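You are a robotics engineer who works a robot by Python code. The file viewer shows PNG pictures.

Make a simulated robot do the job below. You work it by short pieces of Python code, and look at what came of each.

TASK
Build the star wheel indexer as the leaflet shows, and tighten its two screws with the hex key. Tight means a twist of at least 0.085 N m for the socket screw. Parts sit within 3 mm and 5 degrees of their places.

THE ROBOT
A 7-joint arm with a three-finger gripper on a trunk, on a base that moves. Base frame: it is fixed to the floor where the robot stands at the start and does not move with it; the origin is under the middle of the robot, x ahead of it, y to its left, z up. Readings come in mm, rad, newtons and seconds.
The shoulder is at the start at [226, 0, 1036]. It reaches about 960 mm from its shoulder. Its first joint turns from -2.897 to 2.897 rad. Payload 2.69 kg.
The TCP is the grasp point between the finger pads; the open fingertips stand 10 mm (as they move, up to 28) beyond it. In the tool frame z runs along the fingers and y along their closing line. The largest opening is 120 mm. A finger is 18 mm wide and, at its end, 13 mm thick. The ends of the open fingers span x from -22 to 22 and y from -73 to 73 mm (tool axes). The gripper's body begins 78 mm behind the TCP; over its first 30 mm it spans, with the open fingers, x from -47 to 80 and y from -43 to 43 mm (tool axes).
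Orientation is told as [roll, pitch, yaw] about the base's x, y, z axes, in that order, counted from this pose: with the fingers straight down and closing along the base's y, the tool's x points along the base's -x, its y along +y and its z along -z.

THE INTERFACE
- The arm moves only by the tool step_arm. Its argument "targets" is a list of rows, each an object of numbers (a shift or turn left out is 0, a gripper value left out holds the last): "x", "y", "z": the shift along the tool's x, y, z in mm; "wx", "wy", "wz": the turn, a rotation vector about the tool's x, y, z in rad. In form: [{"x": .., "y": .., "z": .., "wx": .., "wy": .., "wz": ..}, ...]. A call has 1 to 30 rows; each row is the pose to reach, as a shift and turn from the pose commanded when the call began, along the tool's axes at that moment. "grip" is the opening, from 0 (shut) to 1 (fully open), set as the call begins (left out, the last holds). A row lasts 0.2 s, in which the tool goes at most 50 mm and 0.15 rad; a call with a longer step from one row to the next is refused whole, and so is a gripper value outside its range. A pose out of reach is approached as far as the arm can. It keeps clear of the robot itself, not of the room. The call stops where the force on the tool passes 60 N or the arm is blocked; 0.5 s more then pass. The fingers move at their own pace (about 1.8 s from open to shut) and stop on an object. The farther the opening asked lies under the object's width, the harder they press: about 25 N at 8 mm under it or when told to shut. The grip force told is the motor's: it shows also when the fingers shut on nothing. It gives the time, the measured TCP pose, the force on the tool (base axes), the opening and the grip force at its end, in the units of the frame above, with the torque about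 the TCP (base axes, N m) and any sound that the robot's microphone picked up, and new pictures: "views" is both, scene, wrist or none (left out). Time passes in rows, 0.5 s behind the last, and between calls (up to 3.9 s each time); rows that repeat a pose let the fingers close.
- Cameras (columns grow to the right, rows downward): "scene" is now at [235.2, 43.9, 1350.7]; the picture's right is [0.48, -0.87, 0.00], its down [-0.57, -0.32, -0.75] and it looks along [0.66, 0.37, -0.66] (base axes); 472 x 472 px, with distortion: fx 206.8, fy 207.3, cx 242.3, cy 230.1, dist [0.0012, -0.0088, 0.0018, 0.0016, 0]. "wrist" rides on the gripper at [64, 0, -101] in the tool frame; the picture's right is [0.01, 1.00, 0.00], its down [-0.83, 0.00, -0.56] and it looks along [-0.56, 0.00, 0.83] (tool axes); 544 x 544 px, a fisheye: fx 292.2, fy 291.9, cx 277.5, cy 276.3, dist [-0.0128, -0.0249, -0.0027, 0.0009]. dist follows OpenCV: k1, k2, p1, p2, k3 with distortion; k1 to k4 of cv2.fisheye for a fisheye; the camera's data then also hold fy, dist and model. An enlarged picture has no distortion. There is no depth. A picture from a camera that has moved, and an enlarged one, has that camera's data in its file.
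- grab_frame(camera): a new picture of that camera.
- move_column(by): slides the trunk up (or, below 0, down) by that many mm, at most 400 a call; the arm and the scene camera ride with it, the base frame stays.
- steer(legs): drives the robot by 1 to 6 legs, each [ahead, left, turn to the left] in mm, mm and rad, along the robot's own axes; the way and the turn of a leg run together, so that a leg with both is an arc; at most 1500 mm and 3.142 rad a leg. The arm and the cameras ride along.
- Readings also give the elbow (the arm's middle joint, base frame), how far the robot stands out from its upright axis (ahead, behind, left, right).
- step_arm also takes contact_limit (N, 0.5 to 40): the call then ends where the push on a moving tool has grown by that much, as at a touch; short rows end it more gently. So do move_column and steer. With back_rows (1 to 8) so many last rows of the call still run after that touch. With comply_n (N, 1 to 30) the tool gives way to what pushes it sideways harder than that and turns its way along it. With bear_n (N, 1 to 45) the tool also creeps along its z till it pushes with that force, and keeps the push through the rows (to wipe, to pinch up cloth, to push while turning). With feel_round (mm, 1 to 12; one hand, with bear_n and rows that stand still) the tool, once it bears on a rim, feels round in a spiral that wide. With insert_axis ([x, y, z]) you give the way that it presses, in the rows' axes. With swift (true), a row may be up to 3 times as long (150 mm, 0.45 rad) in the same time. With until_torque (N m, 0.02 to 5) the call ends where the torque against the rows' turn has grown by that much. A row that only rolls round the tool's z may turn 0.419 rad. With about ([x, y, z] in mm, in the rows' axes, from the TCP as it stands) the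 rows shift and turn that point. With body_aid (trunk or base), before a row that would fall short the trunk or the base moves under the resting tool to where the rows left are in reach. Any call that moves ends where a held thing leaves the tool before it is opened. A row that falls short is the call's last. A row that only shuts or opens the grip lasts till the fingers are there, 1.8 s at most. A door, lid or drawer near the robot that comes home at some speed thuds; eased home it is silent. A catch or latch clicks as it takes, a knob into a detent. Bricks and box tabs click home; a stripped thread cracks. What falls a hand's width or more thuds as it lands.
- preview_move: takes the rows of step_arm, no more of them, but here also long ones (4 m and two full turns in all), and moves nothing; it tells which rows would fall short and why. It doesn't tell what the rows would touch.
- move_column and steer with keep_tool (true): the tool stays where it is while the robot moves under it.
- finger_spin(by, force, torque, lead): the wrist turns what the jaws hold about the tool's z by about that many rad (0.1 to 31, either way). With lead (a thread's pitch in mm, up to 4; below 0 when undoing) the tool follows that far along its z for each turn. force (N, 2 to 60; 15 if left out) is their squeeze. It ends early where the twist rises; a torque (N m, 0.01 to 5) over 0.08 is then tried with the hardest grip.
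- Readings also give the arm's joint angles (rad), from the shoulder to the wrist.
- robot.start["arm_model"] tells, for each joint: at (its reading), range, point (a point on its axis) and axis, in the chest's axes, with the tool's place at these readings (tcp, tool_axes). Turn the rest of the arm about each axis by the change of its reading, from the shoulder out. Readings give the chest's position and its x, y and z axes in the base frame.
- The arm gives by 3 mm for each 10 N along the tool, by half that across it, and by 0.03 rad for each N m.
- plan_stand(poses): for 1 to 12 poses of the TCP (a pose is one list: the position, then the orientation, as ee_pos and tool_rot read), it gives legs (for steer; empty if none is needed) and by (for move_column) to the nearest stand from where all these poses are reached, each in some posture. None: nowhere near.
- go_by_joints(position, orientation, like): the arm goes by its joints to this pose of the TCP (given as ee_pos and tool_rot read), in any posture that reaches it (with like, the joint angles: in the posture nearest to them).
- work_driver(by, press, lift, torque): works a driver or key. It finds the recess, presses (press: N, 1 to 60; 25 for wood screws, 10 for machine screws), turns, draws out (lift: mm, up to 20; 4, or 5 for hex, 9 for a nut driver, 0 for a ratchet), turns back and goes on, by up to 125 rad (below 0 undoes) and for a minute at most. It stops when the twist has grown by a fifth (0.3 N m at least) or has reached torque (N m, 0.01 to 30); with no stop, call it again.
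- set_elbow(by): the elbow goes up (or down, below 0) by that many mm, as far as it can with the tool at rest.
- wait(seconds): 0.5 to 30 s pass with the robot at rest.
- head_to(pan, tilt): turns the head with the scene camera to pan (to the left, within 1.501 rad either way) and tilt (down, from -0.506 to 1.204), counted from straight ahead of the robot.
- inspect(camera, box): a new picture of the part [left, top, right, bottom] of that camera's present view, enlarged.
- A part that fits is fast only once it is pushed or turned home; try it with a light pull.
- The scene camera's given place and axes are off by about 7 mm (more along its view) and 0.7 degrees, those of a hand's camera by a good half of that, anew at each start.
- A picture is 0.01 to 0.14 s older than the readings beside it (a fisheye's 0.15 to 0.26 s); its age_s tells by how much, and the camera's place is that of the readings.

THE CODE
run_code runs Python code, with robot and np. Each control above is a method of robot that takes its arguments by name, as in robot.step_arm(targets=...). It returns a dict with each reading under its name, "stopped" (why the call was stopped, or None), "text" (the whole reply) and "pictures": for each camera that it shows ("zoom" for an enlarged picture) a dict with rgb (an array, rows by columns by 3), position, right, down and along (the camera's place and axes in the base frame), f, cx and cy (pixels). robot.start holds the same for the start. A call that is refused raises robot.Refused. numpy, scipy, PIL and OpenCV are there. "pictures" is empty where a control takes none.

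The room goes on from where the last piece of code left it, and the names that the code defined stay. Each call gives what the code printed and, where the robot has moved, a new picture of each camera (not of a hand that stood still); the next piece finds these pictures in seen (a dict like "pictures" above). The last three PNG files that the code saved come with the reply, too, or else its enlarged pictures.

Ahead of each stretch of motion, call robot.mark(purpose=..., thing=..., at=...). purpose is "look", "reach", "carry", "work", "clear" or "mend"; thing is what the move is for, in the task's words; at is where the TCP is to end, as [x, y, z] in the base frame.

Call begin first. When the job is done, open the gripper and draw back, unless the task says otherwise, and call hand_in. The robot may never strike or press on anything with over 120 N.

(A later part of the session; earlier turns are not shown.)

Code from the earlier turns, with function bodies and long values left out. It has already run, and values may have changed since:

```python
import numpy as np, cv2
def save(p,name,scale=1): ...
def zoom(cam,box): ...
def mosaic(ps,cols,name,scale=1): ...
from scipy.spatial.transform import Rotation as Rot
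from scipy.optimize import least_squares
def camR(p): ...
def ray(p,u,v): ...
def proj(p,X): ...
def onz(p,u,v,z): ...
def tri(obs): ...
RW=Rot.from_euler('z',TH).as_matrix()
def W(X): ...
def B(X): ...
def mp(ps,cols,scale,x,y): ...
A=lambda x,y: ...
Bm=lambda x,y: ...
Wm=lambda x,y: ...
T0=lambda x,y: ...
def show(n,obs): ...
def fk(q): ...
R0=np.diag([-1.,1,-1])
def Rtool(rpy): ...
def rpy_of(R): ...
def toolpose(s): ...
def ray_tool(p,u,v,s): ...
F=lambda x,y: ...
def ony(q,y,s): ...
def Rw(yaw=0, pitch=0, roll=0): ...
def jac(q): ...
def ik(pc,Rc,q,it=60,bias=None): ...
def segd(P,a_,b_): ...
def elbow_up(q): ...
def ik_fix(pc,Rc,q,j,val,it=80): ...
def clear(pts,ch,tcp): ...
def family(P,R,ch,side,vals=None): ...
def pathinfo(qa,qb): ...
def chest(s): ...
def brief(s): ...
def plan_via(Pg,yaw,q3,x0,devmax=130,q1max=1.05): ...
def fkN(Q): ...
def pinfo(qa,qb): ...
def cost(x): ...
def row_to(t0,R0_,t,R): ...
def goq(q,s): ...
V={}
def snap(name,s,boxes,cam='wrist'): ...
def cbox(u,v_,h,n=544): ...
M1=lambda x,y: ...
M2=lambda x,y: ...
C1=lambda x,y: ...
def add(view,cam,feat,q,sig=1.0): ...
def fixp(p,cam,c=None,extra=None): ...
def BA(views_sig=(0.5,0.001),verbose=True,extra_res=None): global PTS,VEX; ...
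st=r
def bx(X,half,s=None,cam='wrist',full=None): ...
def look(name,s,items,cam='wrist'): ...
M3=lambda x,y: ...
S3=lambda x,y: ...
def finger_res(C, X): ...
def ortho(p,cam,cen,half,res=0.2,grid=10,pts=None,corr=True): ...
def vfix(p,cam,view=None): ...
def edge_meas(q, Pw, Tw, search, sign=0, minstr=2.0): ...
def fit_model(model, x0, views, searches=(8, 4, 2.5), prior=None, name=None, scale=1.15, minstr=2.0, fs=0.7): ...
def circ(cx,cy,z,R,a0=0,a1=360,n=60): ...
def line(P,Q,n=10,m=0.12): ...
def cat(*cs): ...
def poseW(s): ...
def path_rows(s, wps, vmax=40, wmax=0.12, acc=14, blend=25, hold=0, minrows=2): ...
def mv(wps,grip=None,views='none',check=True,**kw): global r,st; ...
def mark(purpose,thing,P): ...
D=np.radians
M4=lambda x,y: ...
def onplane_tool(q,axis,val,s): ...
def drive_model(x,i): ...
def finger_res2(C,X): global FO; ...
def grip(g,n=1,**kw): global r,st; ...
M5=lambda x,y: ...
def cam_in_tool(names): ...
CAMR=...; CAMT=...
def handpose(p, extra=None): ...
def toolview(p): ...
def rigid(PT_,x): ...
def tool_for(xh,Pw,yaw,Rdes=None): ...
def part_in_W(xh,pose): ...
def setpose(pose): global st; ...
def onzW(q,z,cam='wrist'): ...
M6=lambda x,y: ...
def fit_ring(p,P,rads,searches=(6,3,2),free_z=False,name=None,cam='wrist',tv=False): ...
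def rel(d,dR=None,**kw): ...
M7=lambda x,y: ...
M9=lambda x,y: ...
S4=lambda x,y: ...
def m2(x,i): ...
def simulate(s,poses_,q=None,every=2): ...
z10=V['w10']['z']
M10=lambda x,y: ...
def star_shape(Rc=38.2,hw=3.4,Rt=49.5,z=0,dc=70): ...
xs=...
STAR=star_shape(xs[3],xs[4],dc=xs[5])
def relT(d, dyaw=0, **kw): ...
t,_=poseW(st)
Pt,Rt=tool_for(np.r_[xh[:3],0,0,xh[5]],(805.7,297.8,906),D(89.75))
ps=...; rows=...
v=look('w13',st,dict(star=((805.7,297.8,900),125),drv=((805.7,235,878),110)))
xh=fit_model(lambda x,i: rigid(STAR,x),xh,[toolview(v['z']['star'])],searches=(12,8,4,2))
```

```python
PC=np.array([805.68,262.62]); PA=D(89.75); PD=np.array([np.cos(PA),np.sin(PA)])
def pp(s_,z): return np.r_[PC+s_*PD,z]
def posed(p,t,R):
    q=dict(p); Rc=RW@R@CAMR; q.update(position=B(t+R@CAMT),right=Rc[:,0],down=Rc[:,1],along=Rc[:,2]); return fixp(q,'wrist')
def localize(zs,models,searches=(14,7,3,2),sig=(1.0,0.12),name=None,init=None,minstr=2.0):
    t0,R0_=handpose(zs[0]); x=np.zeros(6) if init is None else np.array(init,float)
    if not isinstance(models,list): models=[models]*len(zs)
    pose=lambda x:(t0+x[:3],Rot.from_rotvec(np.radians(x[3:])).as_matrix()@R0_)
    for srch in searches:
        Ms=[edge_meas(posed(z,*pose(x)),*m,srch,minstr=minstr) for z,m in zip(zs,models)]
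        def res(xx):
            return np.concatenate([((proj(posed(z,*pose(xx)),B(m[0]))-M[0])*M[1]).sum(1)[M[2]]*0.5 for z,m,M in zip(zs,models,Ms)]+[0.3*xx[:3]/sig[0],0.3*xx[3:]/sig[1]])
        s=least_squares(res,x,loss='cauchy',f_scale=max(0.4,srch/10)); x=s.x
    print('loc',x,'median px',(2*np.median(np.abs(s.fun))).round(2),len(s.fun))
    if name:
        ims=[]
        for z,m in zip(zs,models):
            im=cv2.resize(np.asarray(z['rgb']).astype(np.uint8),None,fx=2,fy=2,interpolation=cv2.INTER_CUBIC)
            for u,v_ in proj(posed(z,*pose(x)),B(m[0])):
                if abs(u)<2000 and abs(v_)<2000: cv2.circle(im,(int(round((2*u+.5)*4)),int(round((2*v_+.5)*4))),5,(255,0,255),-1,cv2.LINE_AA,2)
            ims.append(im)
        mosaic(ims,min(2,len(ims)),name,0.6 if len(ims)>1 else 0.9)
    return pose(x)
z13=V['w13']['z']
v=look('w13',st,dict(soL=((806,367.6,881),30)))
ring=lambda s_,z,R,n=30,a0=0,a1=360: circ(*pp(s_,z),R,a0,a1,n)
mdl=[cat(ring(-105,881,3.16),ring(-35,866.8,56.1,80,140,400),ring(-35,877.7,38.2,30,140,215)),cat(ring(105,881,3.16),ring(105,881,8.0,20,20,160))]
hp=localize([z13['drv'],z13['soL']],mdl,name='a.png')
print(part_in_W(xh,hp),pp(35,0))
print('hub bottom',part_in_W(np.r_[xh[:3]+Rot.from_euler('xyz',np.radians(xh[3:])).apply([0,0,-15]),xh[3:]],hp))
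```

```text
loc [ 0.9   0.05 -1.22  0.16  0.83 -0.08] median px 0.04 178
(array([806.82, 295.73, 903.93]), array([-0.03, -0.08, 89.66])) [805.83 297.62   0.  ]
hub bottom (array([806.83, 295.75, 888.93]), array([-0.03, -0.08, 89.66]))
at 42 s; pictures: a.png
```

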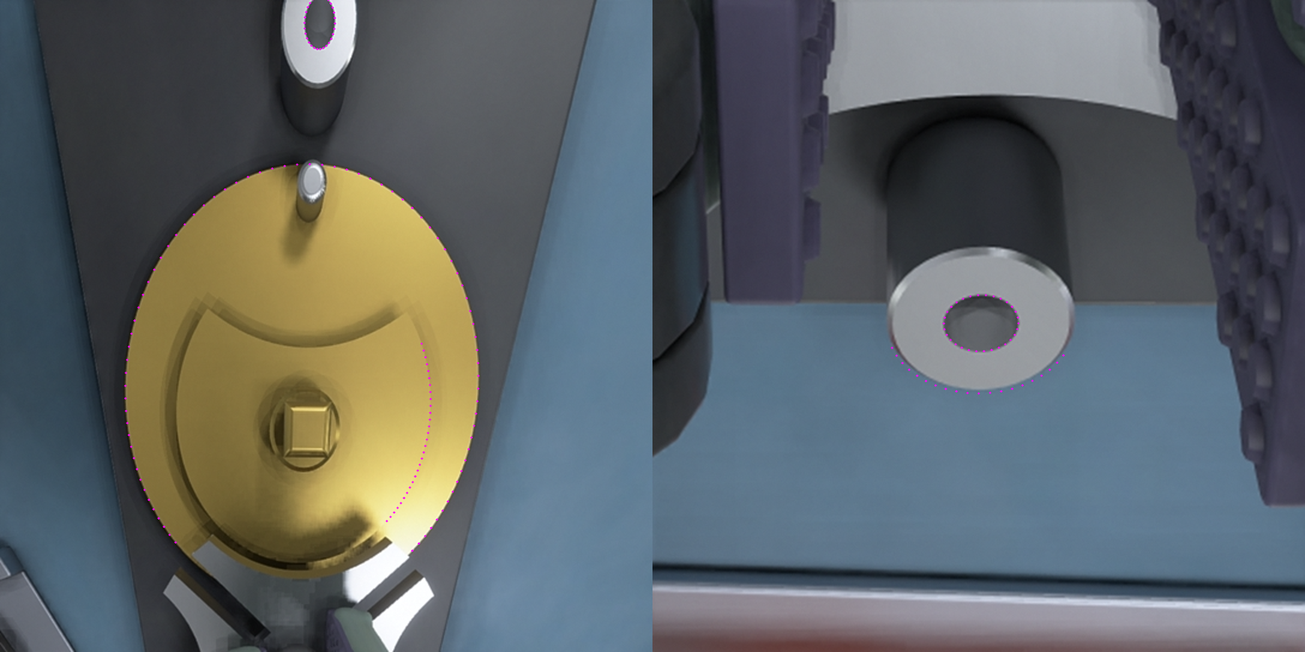

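```python
def shift_part(xh,hp,Pw,yaw):
    # tool pose that moves the part to Pw and to that yaw, keeping the hand's lean
    o,e=part_in_W(xh,hp); dR=Rot.from_euler('z',yaw-D(e[2])).as_matrix()
    return np.array(Pw,float)+dR@(hp[0]-o),dR@hp[1]
def go_part(xh,hp,targets,yaw,**kw):
    # targets for the part, in plate-tied coordinates; applied as shifts of the hand as read
    t,R=poseW(st); wps=[]
    for Pw in targets:
        P_,R_=shift_part(xh,hp,Pw,yaw); wps.append((t+(P_-hp[0]),R_@hp[1].T@R))
    return mv(wps,**kw)
go_part(xh,hp,[pp(35,902),pp(35,873)],PA,vmax=2.2,wmax=0.02,acc=2,blend=0.5,contact_limit=6)
v=look('w14',st,dict(star=((805.7,297.8,880),125),drv=((805.7,235,878),130),soL=((806,367.6,881),30)))
xh14=fit_model(lambda x,i: rigid(STAR,x),xh,[toolview(v['z']['star'])],searches=(12,8,4,2))
mdl=[cat(ring(-35,866.8,56.1,80,140,400)),cat(ring(105,881,3.16),ring(105,881,8.0,20,20,160))]
hp14=localize([v['z']['drv'],v['z']['soL']],mdl)
print(part_in_W(xh14,hp14))
mosaic([v['z']['star'],v['z']['drv']],2,'a.png',1.15)
```

```text
t 45.3 stop stopped in row 12: the force on the tool changed by as much as was asked; the commanded pose now lies on the row's line, as far along as the tool got | tcpW [804.98 298.79 918.4 ] rpyW(deg) [-0.23  0.   89.84] | w 19.0 gf 25.0 | F_W [-0.21  0.45 -3.7 ] T_W [ 0.    0.   -0.01] | elbW [ 550.  553. 1112.] q [-1.55  1.74  1.25  2.39  1.22  1.66  0.69] chestz 1037.9
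  >> ["stopped in row 12: the force on the tool changed by as much as was asked; the commanded pose now lies on the row's line, as far along as the tool got"]
fit [  0.42   0.11 -29.39  -1.17   1.06  -0.11] median err px 0.09 n 119
loc [-0.86  0.12 -0.96  0.35  0.   -0.29] median px 0.15 132
(array([805.07, 297.37, 887.82]), array([-1.35,  0.78, 89.36]))
at 45 s; pictures: scene, wrist, a.png
```

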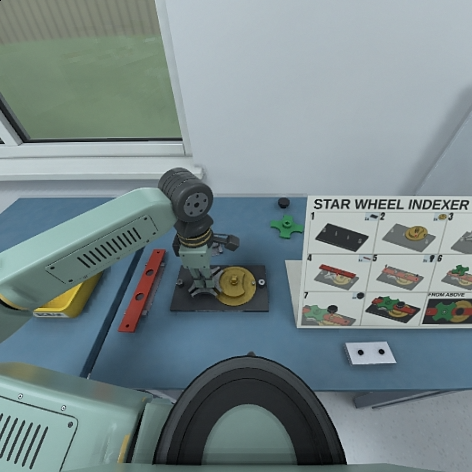

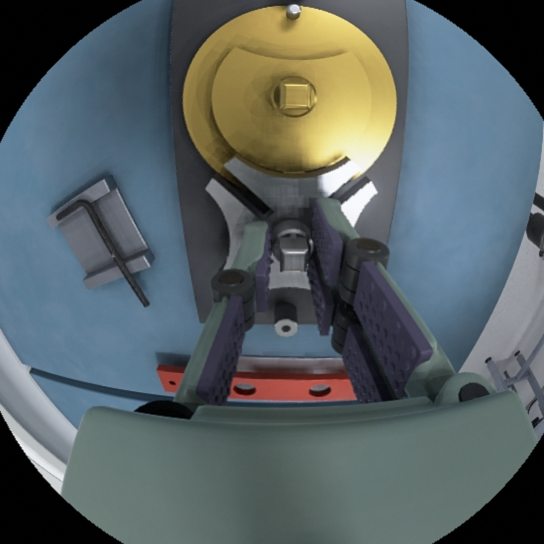

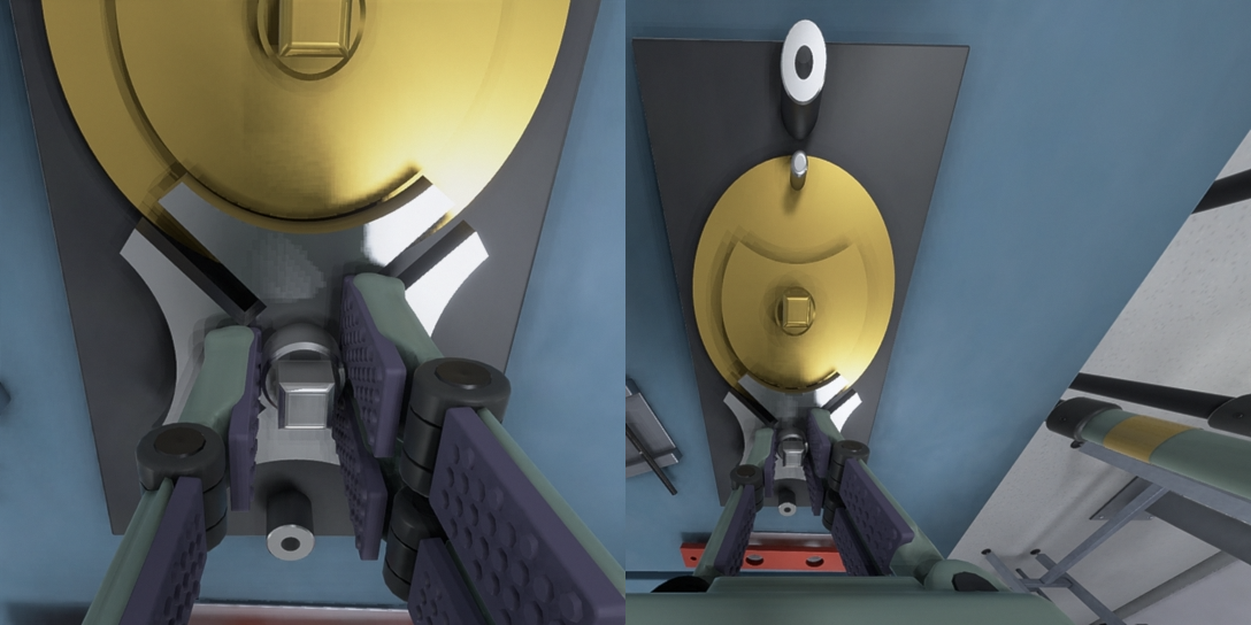

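```python
v=look('w14',st,dict(tipA=((828,257,879),24),tipB=((783,257,879),24),mid=((805.7,262,879),75)))
mosaic([v['z']['tipA'],v['z']['tipB'],v['z']['mid']],2,'a.png',1.15)
mdl=[cat(ring(-105,881,3.16),ring(-35,866.8,56.1,80,140,400)),cat(ring(105,881,3.16),ring(105,881,8.0,20,20,160))]
hp14=localize([v['z']['drv'],v['z']['soL']],mdl,init=[0,0,-1,0.15,0.7,0])
print(part_in_W(xh14,hp14))
```

```text
loc [-0.02  0.4  -0.96  0.19  0.9  -0.04] median px 0.06 160
(array([805.45, 297.57, 887.83]), array([-0.46,  0.95, 89.63]))
at 45 s; pictures: a.png
```

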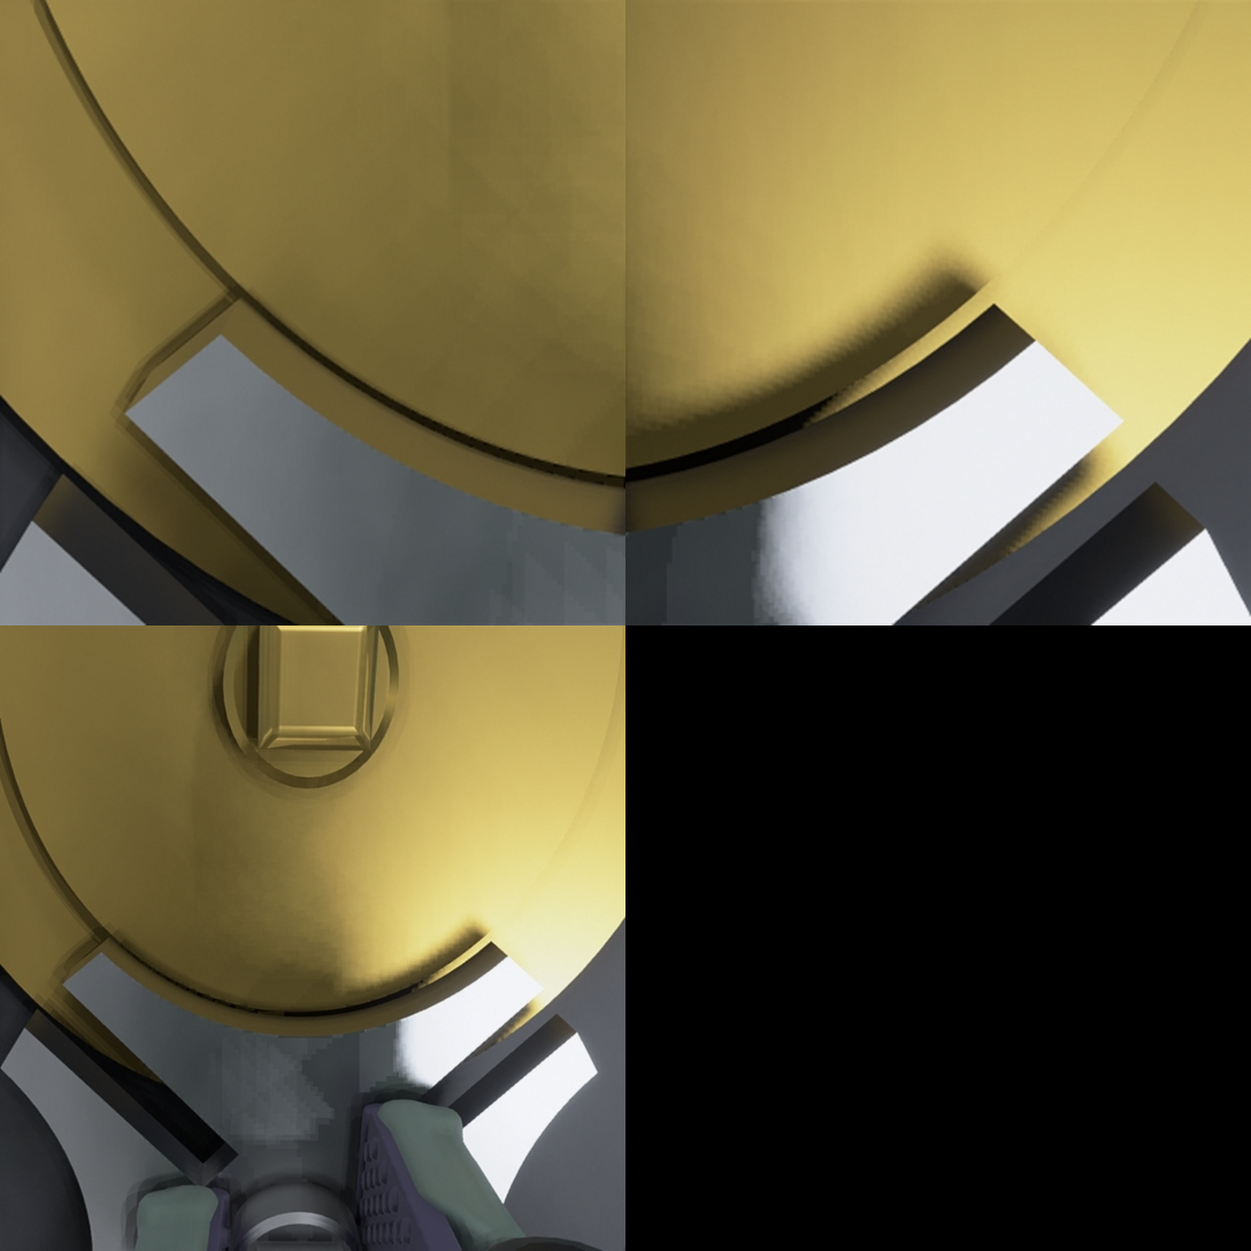

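```python
go_part(xh14,hp14,[pp(35.2,887.8),pp(35.2,873)],PA+D(0.25),vmax=1.8,wmax=0.02,acc=2,blend=0.2,contact_limit=7)
def look_star(nm):
    v=look(nm,st,dict(star=((805.7,297.8,880),125),drv=((805.7,235,878),130),soL=((806,367.6,881),30),mid=((805.7,262,879),75)))
    x_=fit_model(lambda x,i: rigid(STAR,x),xh14,[toolview(v['z']['star'])],searches=(12,8,4,2))
    h_=localize([v['z']['drv'],v['z']['soL']],mdl,init=[0,0,-1,0.15,0.7,0])
    print(part_in_W(x_,h_)); mosaic([v['z']['star'],v['z']['mid']],2,'a.png',1.15); return x_,h_
xh15,hp15=look_star('w15')
```

```text
t 47.7 stop stopped in row 10: the force on the tool changed by as much as was asked; the commanded pose now lies on the row's line, as far along as the tool got | tcpW [805.59 299.27 909.  ] rpyW(deg) [-0.23  0.06 90.41] | w 19.0 gf 25.2 | F_W [-0.47 -0.31 -3.8 ] T_W [0.03 0.01 0.02] | elbW [ 551.  557. 1104.] q [-1.55  1.74  1.27  2.4   1.24  1.64  0.68] chestz 1037.9
  >> ["stopped in row 10: the force on the tool changed by as much as was asked; the commanded pose now lies on the row's line, as far along as the tool got"]
fit [  0.29   0.17 -29.19  -0.75   0.21  -0.32] median err px 0.2 n 122
loc [ 0.06  0.03 -0.33  0.2   0.93 -0.15] median px 0.06 157
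(array([805.59, 297.84, 878.92]), array([-0.01,  0.13, 89.92]))
at 48 s; pictures: scene, wrist, a.png
```

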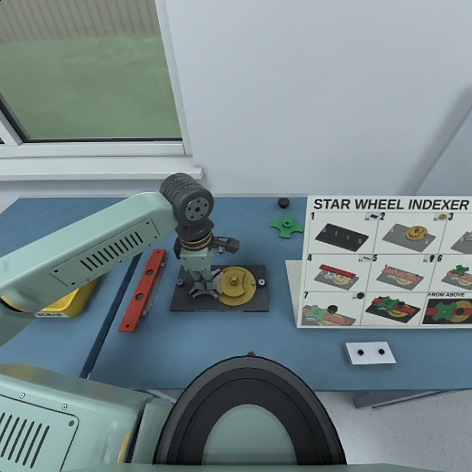

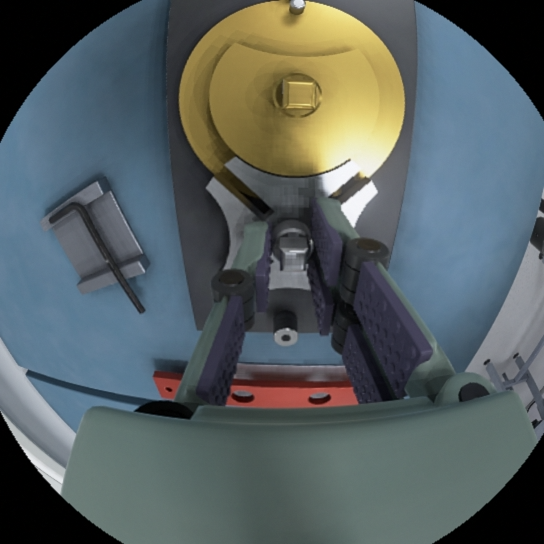

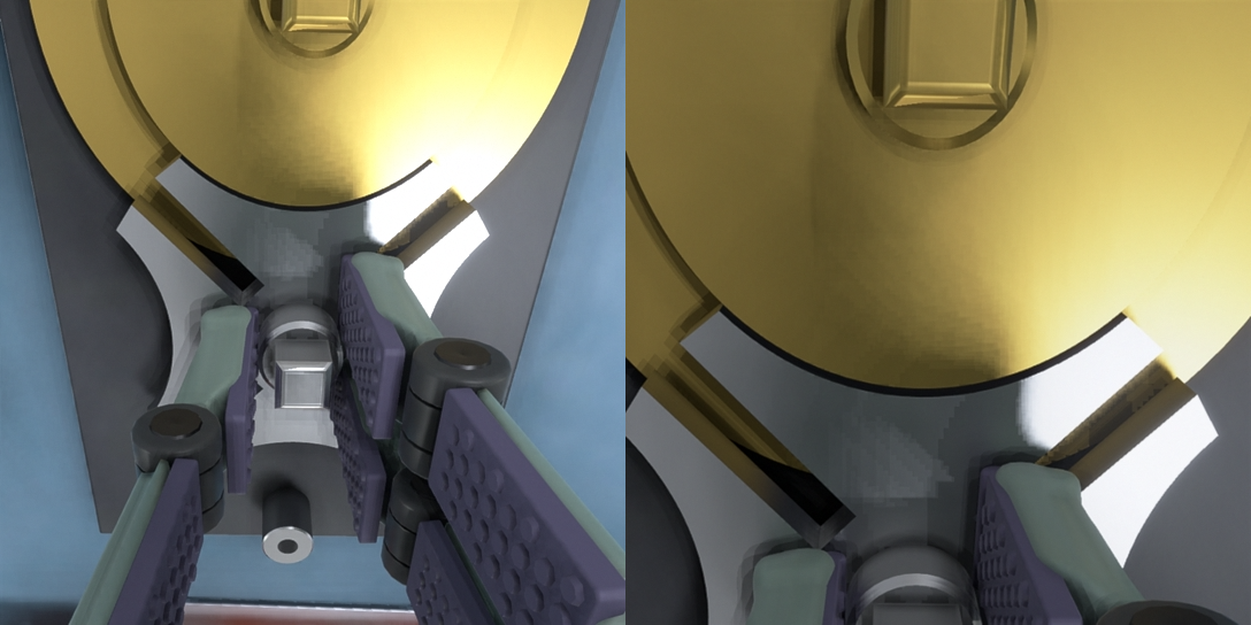

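```python
mark('clear','star wheel',(806,299,950))
grip(0.42)
mark('reach','bridge',(805.3,462.7,890))
t,_=poseW(st)
wps=[((t[0],t[1],952),None),((805.3,462.7,950),Rw(D(177.4))),((805.3,462.7,915),None)]
rows,ps=path_rows(st,wps,blend=18); simulate(st,ps,every=4)
mv(wps,blend=18,wmax=0.14,hold=2)
v=look('w16',st,dict(br=((805.3,462.7,867),130),plate=((805,300,880),70)))
mosaic([v['z']['br'],v['z']['plate']],2,'a.png',1.15)
```

```text
t 48.5 stop None | tcpW [804.74 298.63 910.2 ] rpyW(deg) [-0.23  0.06 90.41] | w 50.5 gf 0.3 | F_W [0. 0. 0.] T_W [0.02 0.03 0.01] | elbW [ 553.  554. 1107.] q [-1.55  1.74  1.27  2.4   1.24  1.64  0.68] chestz 1038.0
0 [805. 299. 917.] q [-1.55  1.74  1.25  2.39  1.22  1.65  0.68] elb [ 551.  554. 1110.] leaf [283, 226, 217] cam 145 err 0.0
4 [805. 329. 952.] q [-1.63  1.8   1.19  2.32  1.14  1.68  0.52] elb [ 523.  551. 1133.] leaf [283, 263, 248] cam 179 err 0.0
8 [805. 380. 951.] q [-1.74  1.84  1.24  2.25  1.16  1.65  0.24] elb [ 486.  547. 1144.] leaf [283, 311, 298] cam 248 err 0.0
12 [805. 430. 950.] q [-1.81  1.88  1.3   2.17  1.16  1.61 -0.05] elb [ 462.  540. 1157.] leaf [283, 359, 348] cam 327 err 0.0
16 [805. 463. 922.] q [-1.84  1.88  1.4   2.13  1.22  1.55 -0.26] elb [ 452.  539. 1153.] leaf [283, 387, 381] cam 384 err 0.0
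17 [805. 463. 915.] q [-1.84  1.87  1.41  2.14  1.23  1.54 -0.26] elb [ 452.  540. 1150.] leaf [283, 386, 381] cam 384 err 0.0
t 52.2 stop None | tcpW [804.4  463.05 914.4 ] rpyW(deg) [ -0.17  -0.23 177.17] | w 50.5 gf 0.1 | F_W [-0.68  0.65  0.6 ] T_W [-0.03 -0.03  0.03] | elbW [ 455.  544. 1148.] q [-1.84  1.87  1.41  2.14  1.24  1.55 -0.26] chestz 1038.0
at 52 s; pictures: scene, wrist, a.png
```

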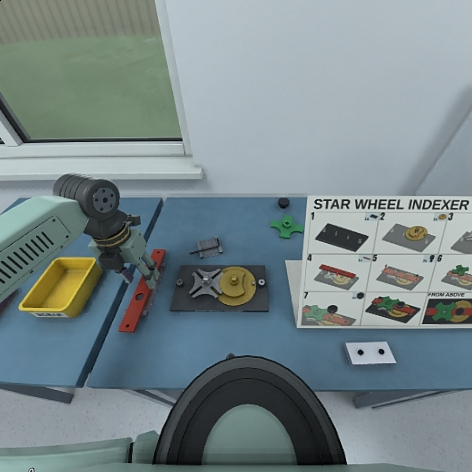

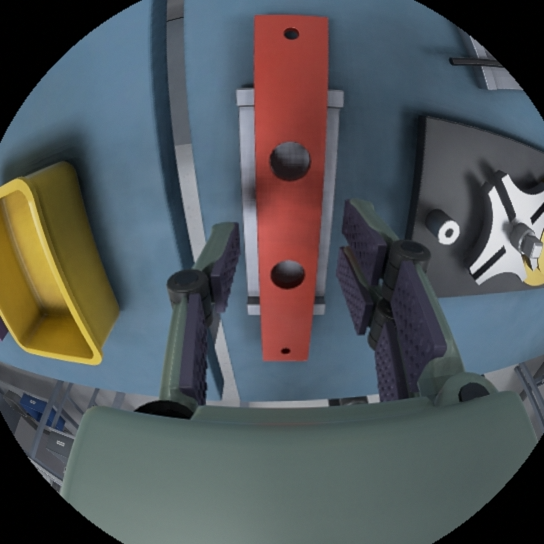

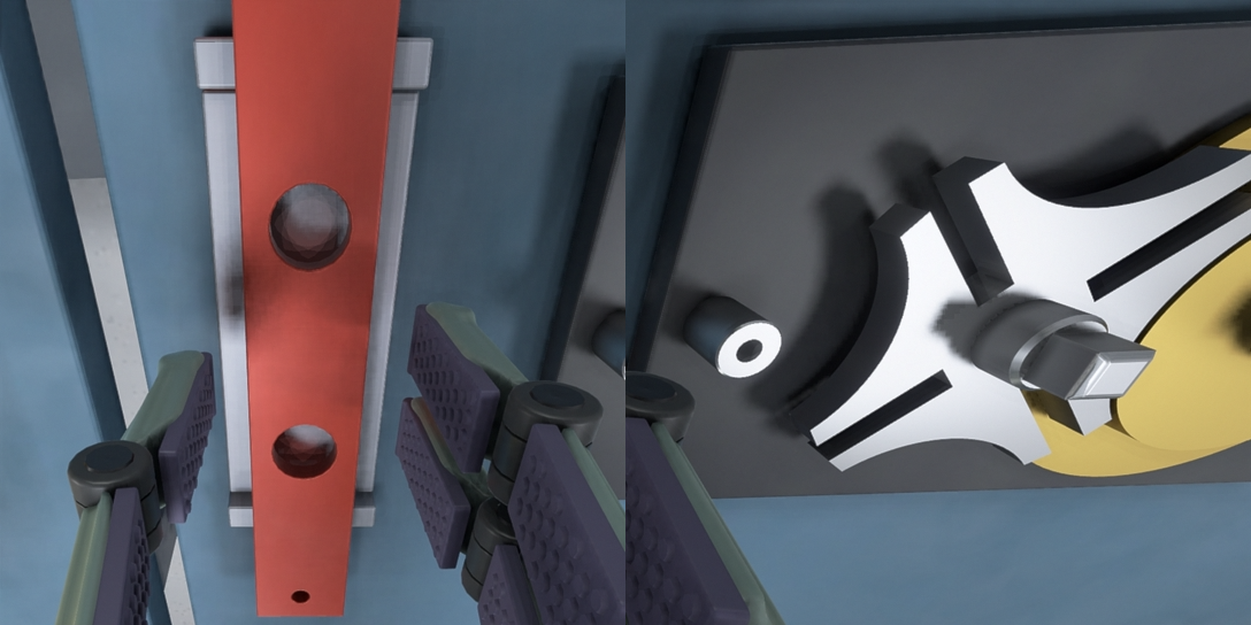

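```python
v=look('w16',st,dict(far=((875,460,867),95)))
def bridge_shape(Rb=10.4,Rs=3.3,hw=16,hl=117):
    return cat(circ(35,0,0,Rb,n=36),circ(-35,0,0,Rb,n=36),circ(105,0,0,Rs,n=16),circ(-105,0,0,Rs,n=16),line((-hl,hw,0),(hl,hw,0),30,0.03),line((-hl,-hw,0),(hl,-hw,0),30,0.03),line((hl,-hw,0),(hl,hw,0),6),line((-hl,-hw,0),(-hl,hw,0),6))
qs=[toolview(v['z']['br']),toolview(v['z']['far'])]
for q_ in [(310,226),(304,451),(300,597)]: print(W(onz(qs[0],q_[0]/1.15,q_[1]/1.15,-47)))
print(W(onz(toolview(v['full']),291,34,-47)))
xb=fit_model(lambda x,i: rigid(bridge_shape(*x[6:]),x[:6]),[0,0,-47,0,0,0,10.4,3.3,16,117],qs,searches=(16,8,4,2),name='a.png',prior=lambda x:np.array([(x[3]+0.8)*3]))
```

```text
[-35.95  -0.72 -47.  ]
[ 34.26  -0.2  -47.  ]
[104.91   0.28 -47.  ]
[-105.55   -1.48  -47.  ]
fit [ -0.55  -0.54 -45.95  -0.77   0.43   0.46  10.72   3.66  17.93 116.81] median err px 0.22 n 229
at 52 s; pictures: a.png
```

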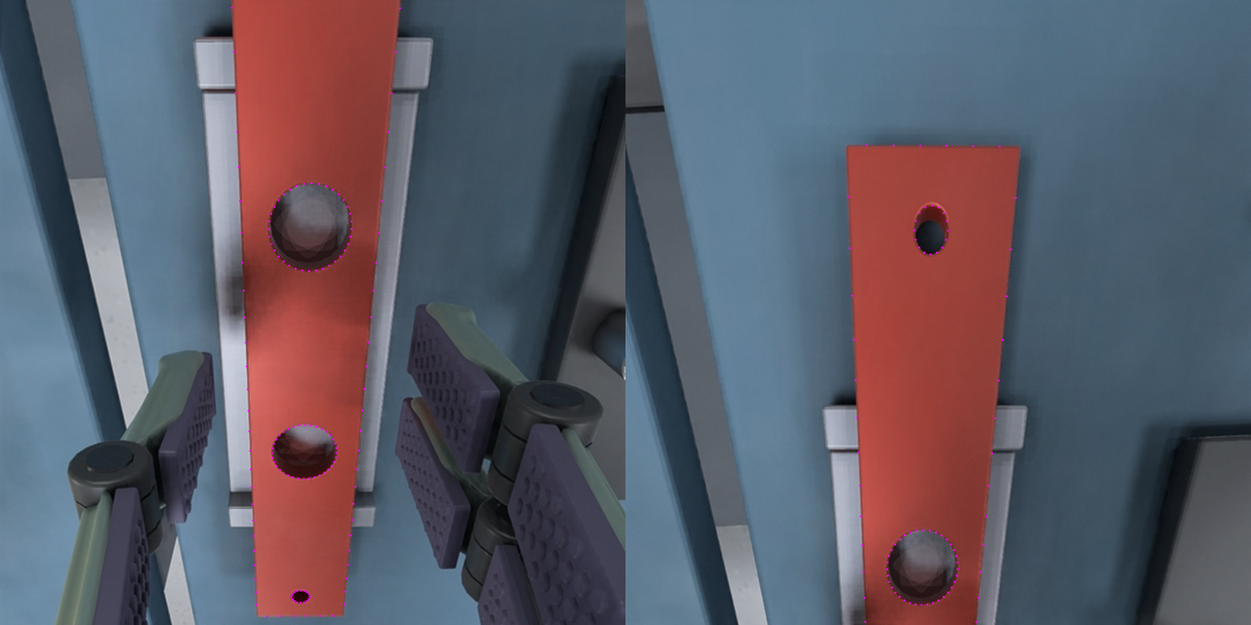

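```python
BR=bridge_shape(*xb[6:])
relT((-0.5,-0.5,-25),0.46,vmax=10,acc=6)
grip(0.0)
def look_br(nm,x0,name=None):
    v=snap(nm,st,dict(br=cbox(288,250,130),far=cbox(290,95,95)))
    return fit_model(lambda x,i: rigid(BR,x),x0,[toolview(v['z']['br']),toolview(v['z']['far'])],searches=(14,8,4,2),name=name,prior=lambda x:np.array([(x[3]+0.8)*1]))
xh=look_br('w17',[0,0,-21,-0.8,0.4,0],'a.png')
```

```text
t 53.6 stop None | tcpW [805.85 462.13 887.8 ] rpyW(deg) [ -0.11  -0.11 177.57] | w 50.5 gf 0.1 | F_W [-0.45  0.3   0.1 ] T_W [ 0.01 -0.04  0.02] | elbW [ 454.  543. 1136.] q [-1.84  1.84  1.47  2.16  1.29  1.51 -0.28] chestz 1038.0
t 54.6 stop None | tcpW [805.85 462.13 887.8 ] rpyW(deg) [ -0.23  -0.11 177.57] | w 35.9 gf 25.2 | F_W [-0.57  0.22 -0.5 ] T_W [ 0.01 -0.04  0.  ] | elbW [ 454.  543. 1136.] q [-1.84  1.84  1.47  2.16  1.29  1.51 -0.28] chestz 1038.0
fit [ -0.31  -0.32 -19.38  -0.63   0.29   0.04] median err px 0.25 n 212
at 55 s; pictures: scene, wrist, a.png
```

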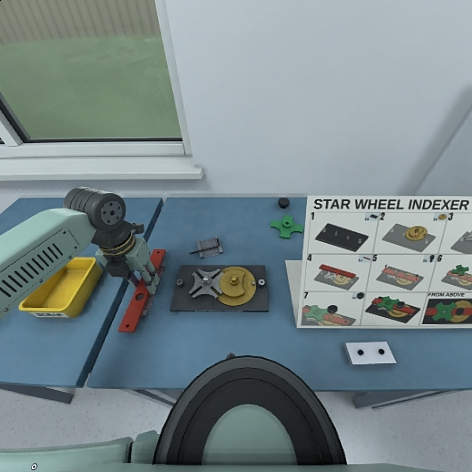

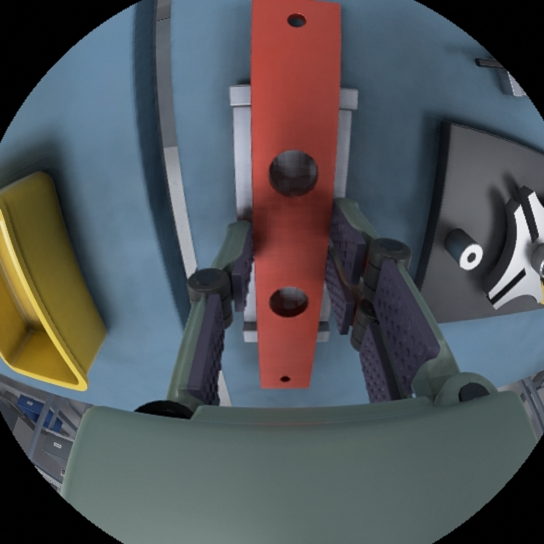

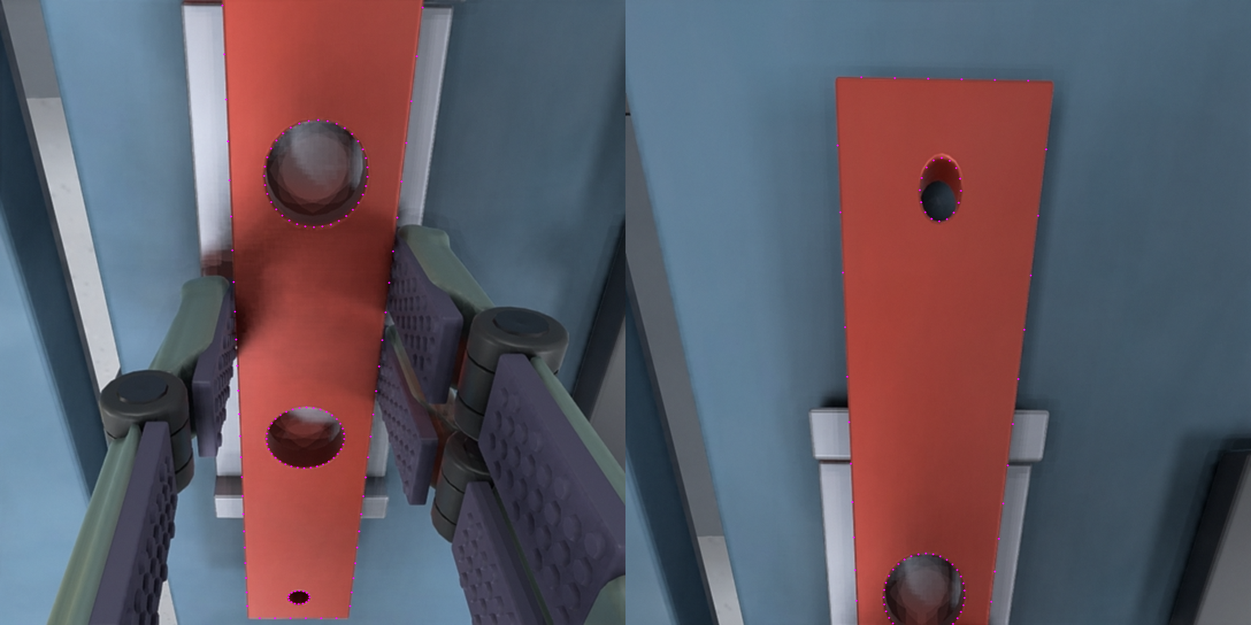

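```python
# plate outline in the plate-tied frame, from an earlier located view
def plate_shape(hl=119.8,hw=64.8,z=861.2,du=0,dv=0):
    c_=lambda s_,w_: np.r_[PC+(s_+dv)*PD+(w_+du)*np.array([PD[1],-PD[0]]),z]
    return cat(line(c_(-hl,hw),c_(hl,hw),40,0.02),line(c_(-hl,-hw),c_(hl,-hw),40,0.02),line(c_(-hl,-hw),c_(-hl,hw),20,0.03),line(c_(hl,-hw),c_(hl,hw),20,0.03))
qs=[posed(V['w15']['z']['drv'],*hp15),posed(V['w15']['z']['star'],*hp15),posed(V['w14']['z']['drv'],*hp14)]
xp=fit_model(lambda x,i: plate_shape(x[0],x[1],861.5,x[2],x[3]),[119.8,64.8,0,0],qs,searches=(5,3,2))
PLATE=plate_shape(xp[0],xp[1],861.5,xp[2],xp[3])
mark('carry','bridge',(805.7,262.6,908))
t,_=poseW(st)
Pt,Rt=tool_for(np.r_[xh[:3],0,0,xh[5]],pp(0,914.5),PA)
mv([((t[0],t[1],950),None),((Pt[0],Pt[1],950),Rt),(Pt,Rt)],blend=18,wmax=0.14,hold=2); print(st.get('mean force'))
xh=look_br('w18',xh)
v=snap('w18',st,dict(mid=cbox(290,190,140),near=cbox(295,165,45),farh=cbox(289,297,35)))
mosaic([v['z'][k] for k in ('mid','far','near','farh')],2,'a.png',1.15)
```

```text
fit [119.35  64.74  -0.24  -0.03] median err px 0.26 n 277
t 58.3 stop None | tcpW [804.96 262.84 936.  ] rpyW(deg) [-0.11  0.23 89.55] | w 35.9 gf 25.1 | F_W [-0.39  0.08 -1.8 ] T_W [0.01 0.02 0.01] | elbW [ 580.  543. 1123.] q [-1.46  1.78  1.2   2.4   1.15  1.66  0.58] chestz 1038.0
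[0.34, -0.35, -1.78]
fit [ -0.32  -0.26 -19.43  -1.19   0.25   0.06] median err px 0.25 n 211
at 58 s; pictures: scene, wrist, a.png
```

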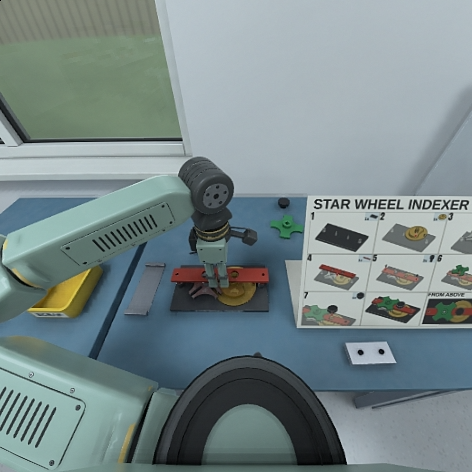

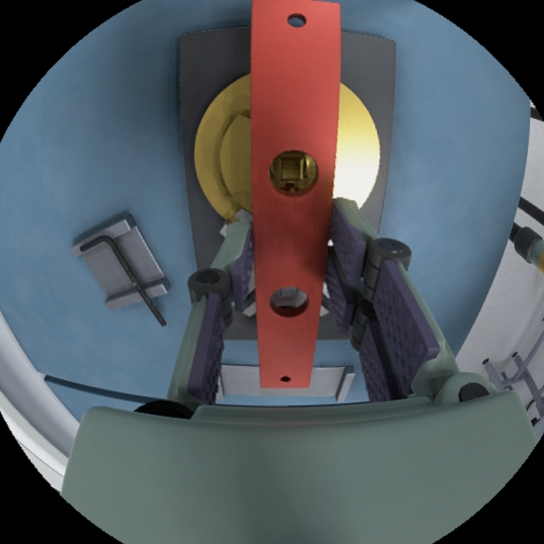

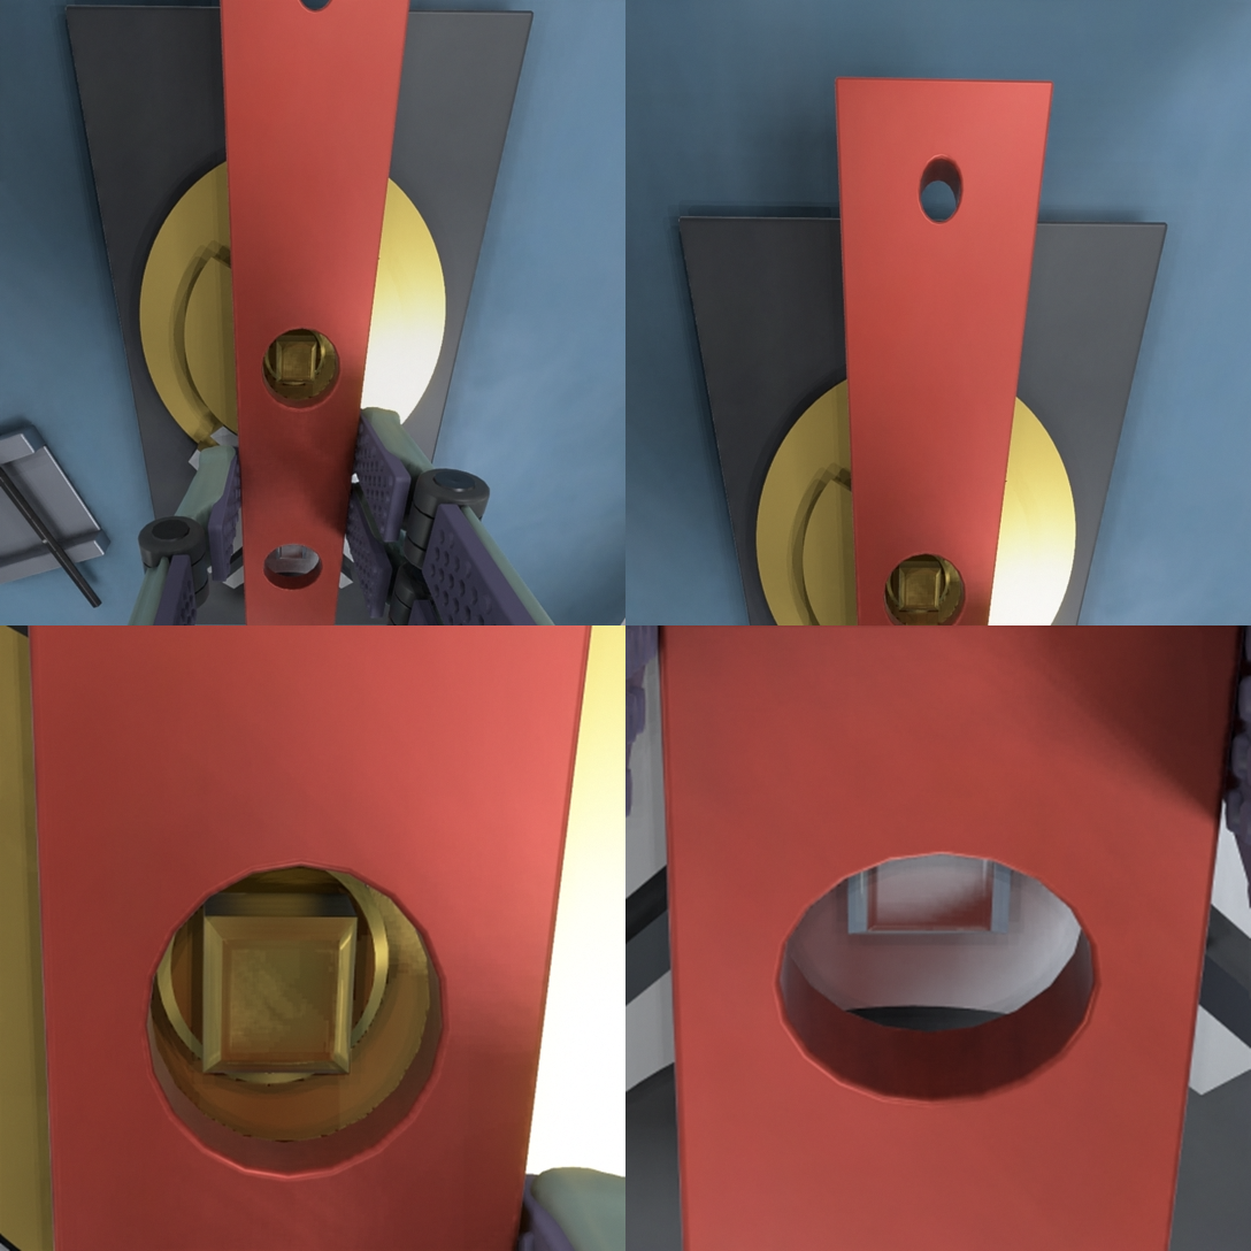

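```python
TILT0=np.array([0.85,-0.18,0])   # steady lean of flat things as the wrist camera sees them, toolview axes (deg)
def localize(zs,models,searches=(14,7,3,2),sig=(1.0,0.12),name=None,minstr=2.0,w=0.3,init=None):
    t0,R0_=handpose(zs[0]); R0_=R0_@R0.T@Rot.from_rotvec(np.radians(TILT0)).as_matrix()@R0; x=np.zeros(6)
    if init is not None: x[:3]=init
    if not isinstance(models,list): models=[models]*len(zs)
    pose=lambda x:(t0+x[:3],Rot.from_rotvec(np.radians(x[3:])).as_matrix()@R0_)
    for srch in searches:
        Ms=[edge_meas(posed(z,*pose(x)),*m,srch,minstr=minstr) for z,m in zip(zs,models)]
        def res(xx):
            return np.concatenate([((proj(posed(z,*pose(xx)),B(m[0]))-M[0])*M[1]).sum(1)[M[2]]*0.5 for z,m,M in zip(zs,models,Ms)]+[np.repeat(w*xx[:3]/sig[0],4)/2,np.repeat(w*xx[3:]/sig[1],4)/2])
        s=least_squares(res,x,loss='cauchy',f_scale=max(0.4,srch/10)); x=s.x
    print('loc',x,'median px',(2*np.median(np.abs(s.fun))).round(2),len(s.fun))
    if name:
        ims=[]
        for z,m in zip(zs,models):
            im=cv2.resize(np.asarray(z['rgb']).astype(np.uint8),None,fx=2,fy=2,interpolation=cv2.INTER_CUBIC)
            for u,v_ in proj(posed(z,*pose(x)),B(m[0])):
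                if abs(u)<2000 and abs(v_)<2000: cv2.circle(im,(int(round((2*u+.5)*4)),int(round((2*v_+.5)*4))),5,(255,0,255),-1,cv2.LINE_AA,2)
            ims.append(im)
        mosaic(ims,min(2,len(ims)),name,0.6 if len(ims)>1 else 0.9)
    return pose(x)
def sel(m,fn):
    k=fn(m[0]); return m[0][k],m[1][k]
offbr=lambda P: np.abs((P[:,:2]-PC)@np.array([PD[1],-PD[0]]))>30
MB=sel(cat(PLATE,ring(-35,866.8,56.1,80,140,400)),offbr)
z18=V['w18']['z']
hp=localize([z18['mid'],z18['far'],z18['br']],MB,name='a.png')
print(part_in_W(xh,hp),pp(0,0))
```

```text
loc [ 1.46  0.05  0.03  0.06  0.06 -0.09] median px 0.15 355
(array([805.66, 261.11, 915.81]), array([-0.38,  0.32, 89.59])) [805.68 262.62   0.  ]
at 58 s; pictures: a.png
```

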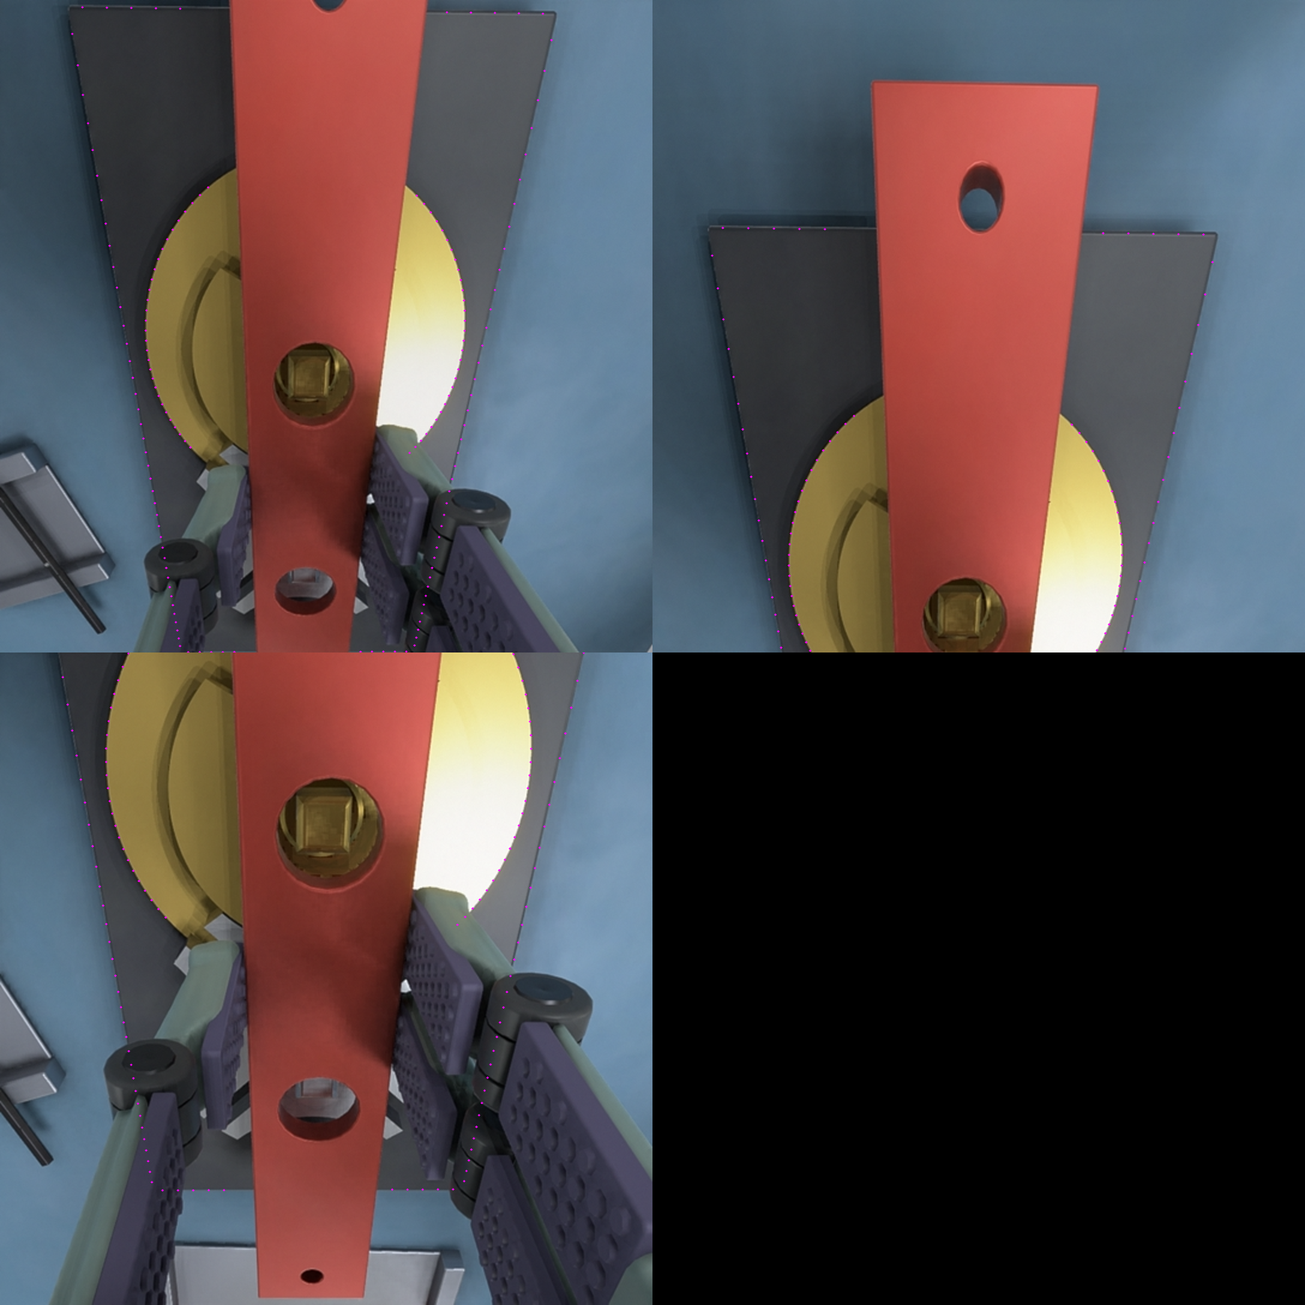

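```python
go_part(xh,hp,[pp(0,911),pp(0,891.5)],PA,vmax=3,wmax=0.02,acc=3,blend=0.5,contact_limit=5)
def look_bridge(nm):
    x_=look_br(nm,xh)
    v=snap(nm,st,dict(mid=cbox(290,190,140),hole=cbox(296,30,30),hole2=cbox(286,378,25)))
    h_=localize([v['z']['mid'],v['z']['far'],v['z']['br']],MB)
    o,e=part_in_W(x_,h_); print(o,e,'off',o[:2]-PC,'ends',[o[:2]+s_*np.array([np.cos(D(e[2])),np.sin(D(e[2]))])-pp(s_,0)[:2] for s_ in (-105,105)])
    mosaic([v['z'][k] for k in ('br','far')],2,'a.png',1.15); return x_,h_
xh,hp=look_bridge('w19')
```

```text
t 60.8 stop stopped in row 10: the force on the tool changed by as much as was asked; the commanded pose now lies on the row's line, as far along as the tool got | tcpW [806.82 266.85 917.  ] rpyW(deg) [-0.11  0.23 89.67] | w 35.9 gf 25.2 | F_W [-0.25  0.26 -1.2 ] T_W [0.04 0.   0.02] | elbW [ 579.  548. 1118.] q [-1.47  1.76  1.25  2.42  1.2   1.63  0.59] chestz 1038.0
  >> ["stopped in row 10: the force on the tool changed by as much as was asked; the commanded pose now lies on the row's line, as far along as the tool got"]
fit [ -0.35  -0.27 -19.39  -1.24   0.26   0.07] median err px 0.25 n 212
loc [-0.16 -0.06  0.4  -0.04  0.02 -0.18] median px 0.05 323
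[806.56 263.71 896.97] [-0.39  0.3  89.63] off [0.88 1.09] ends [array([0.66, 1.09]), array([1.11, 1.09])]
at 61 s; pictures: scene, wrist, a.png
```

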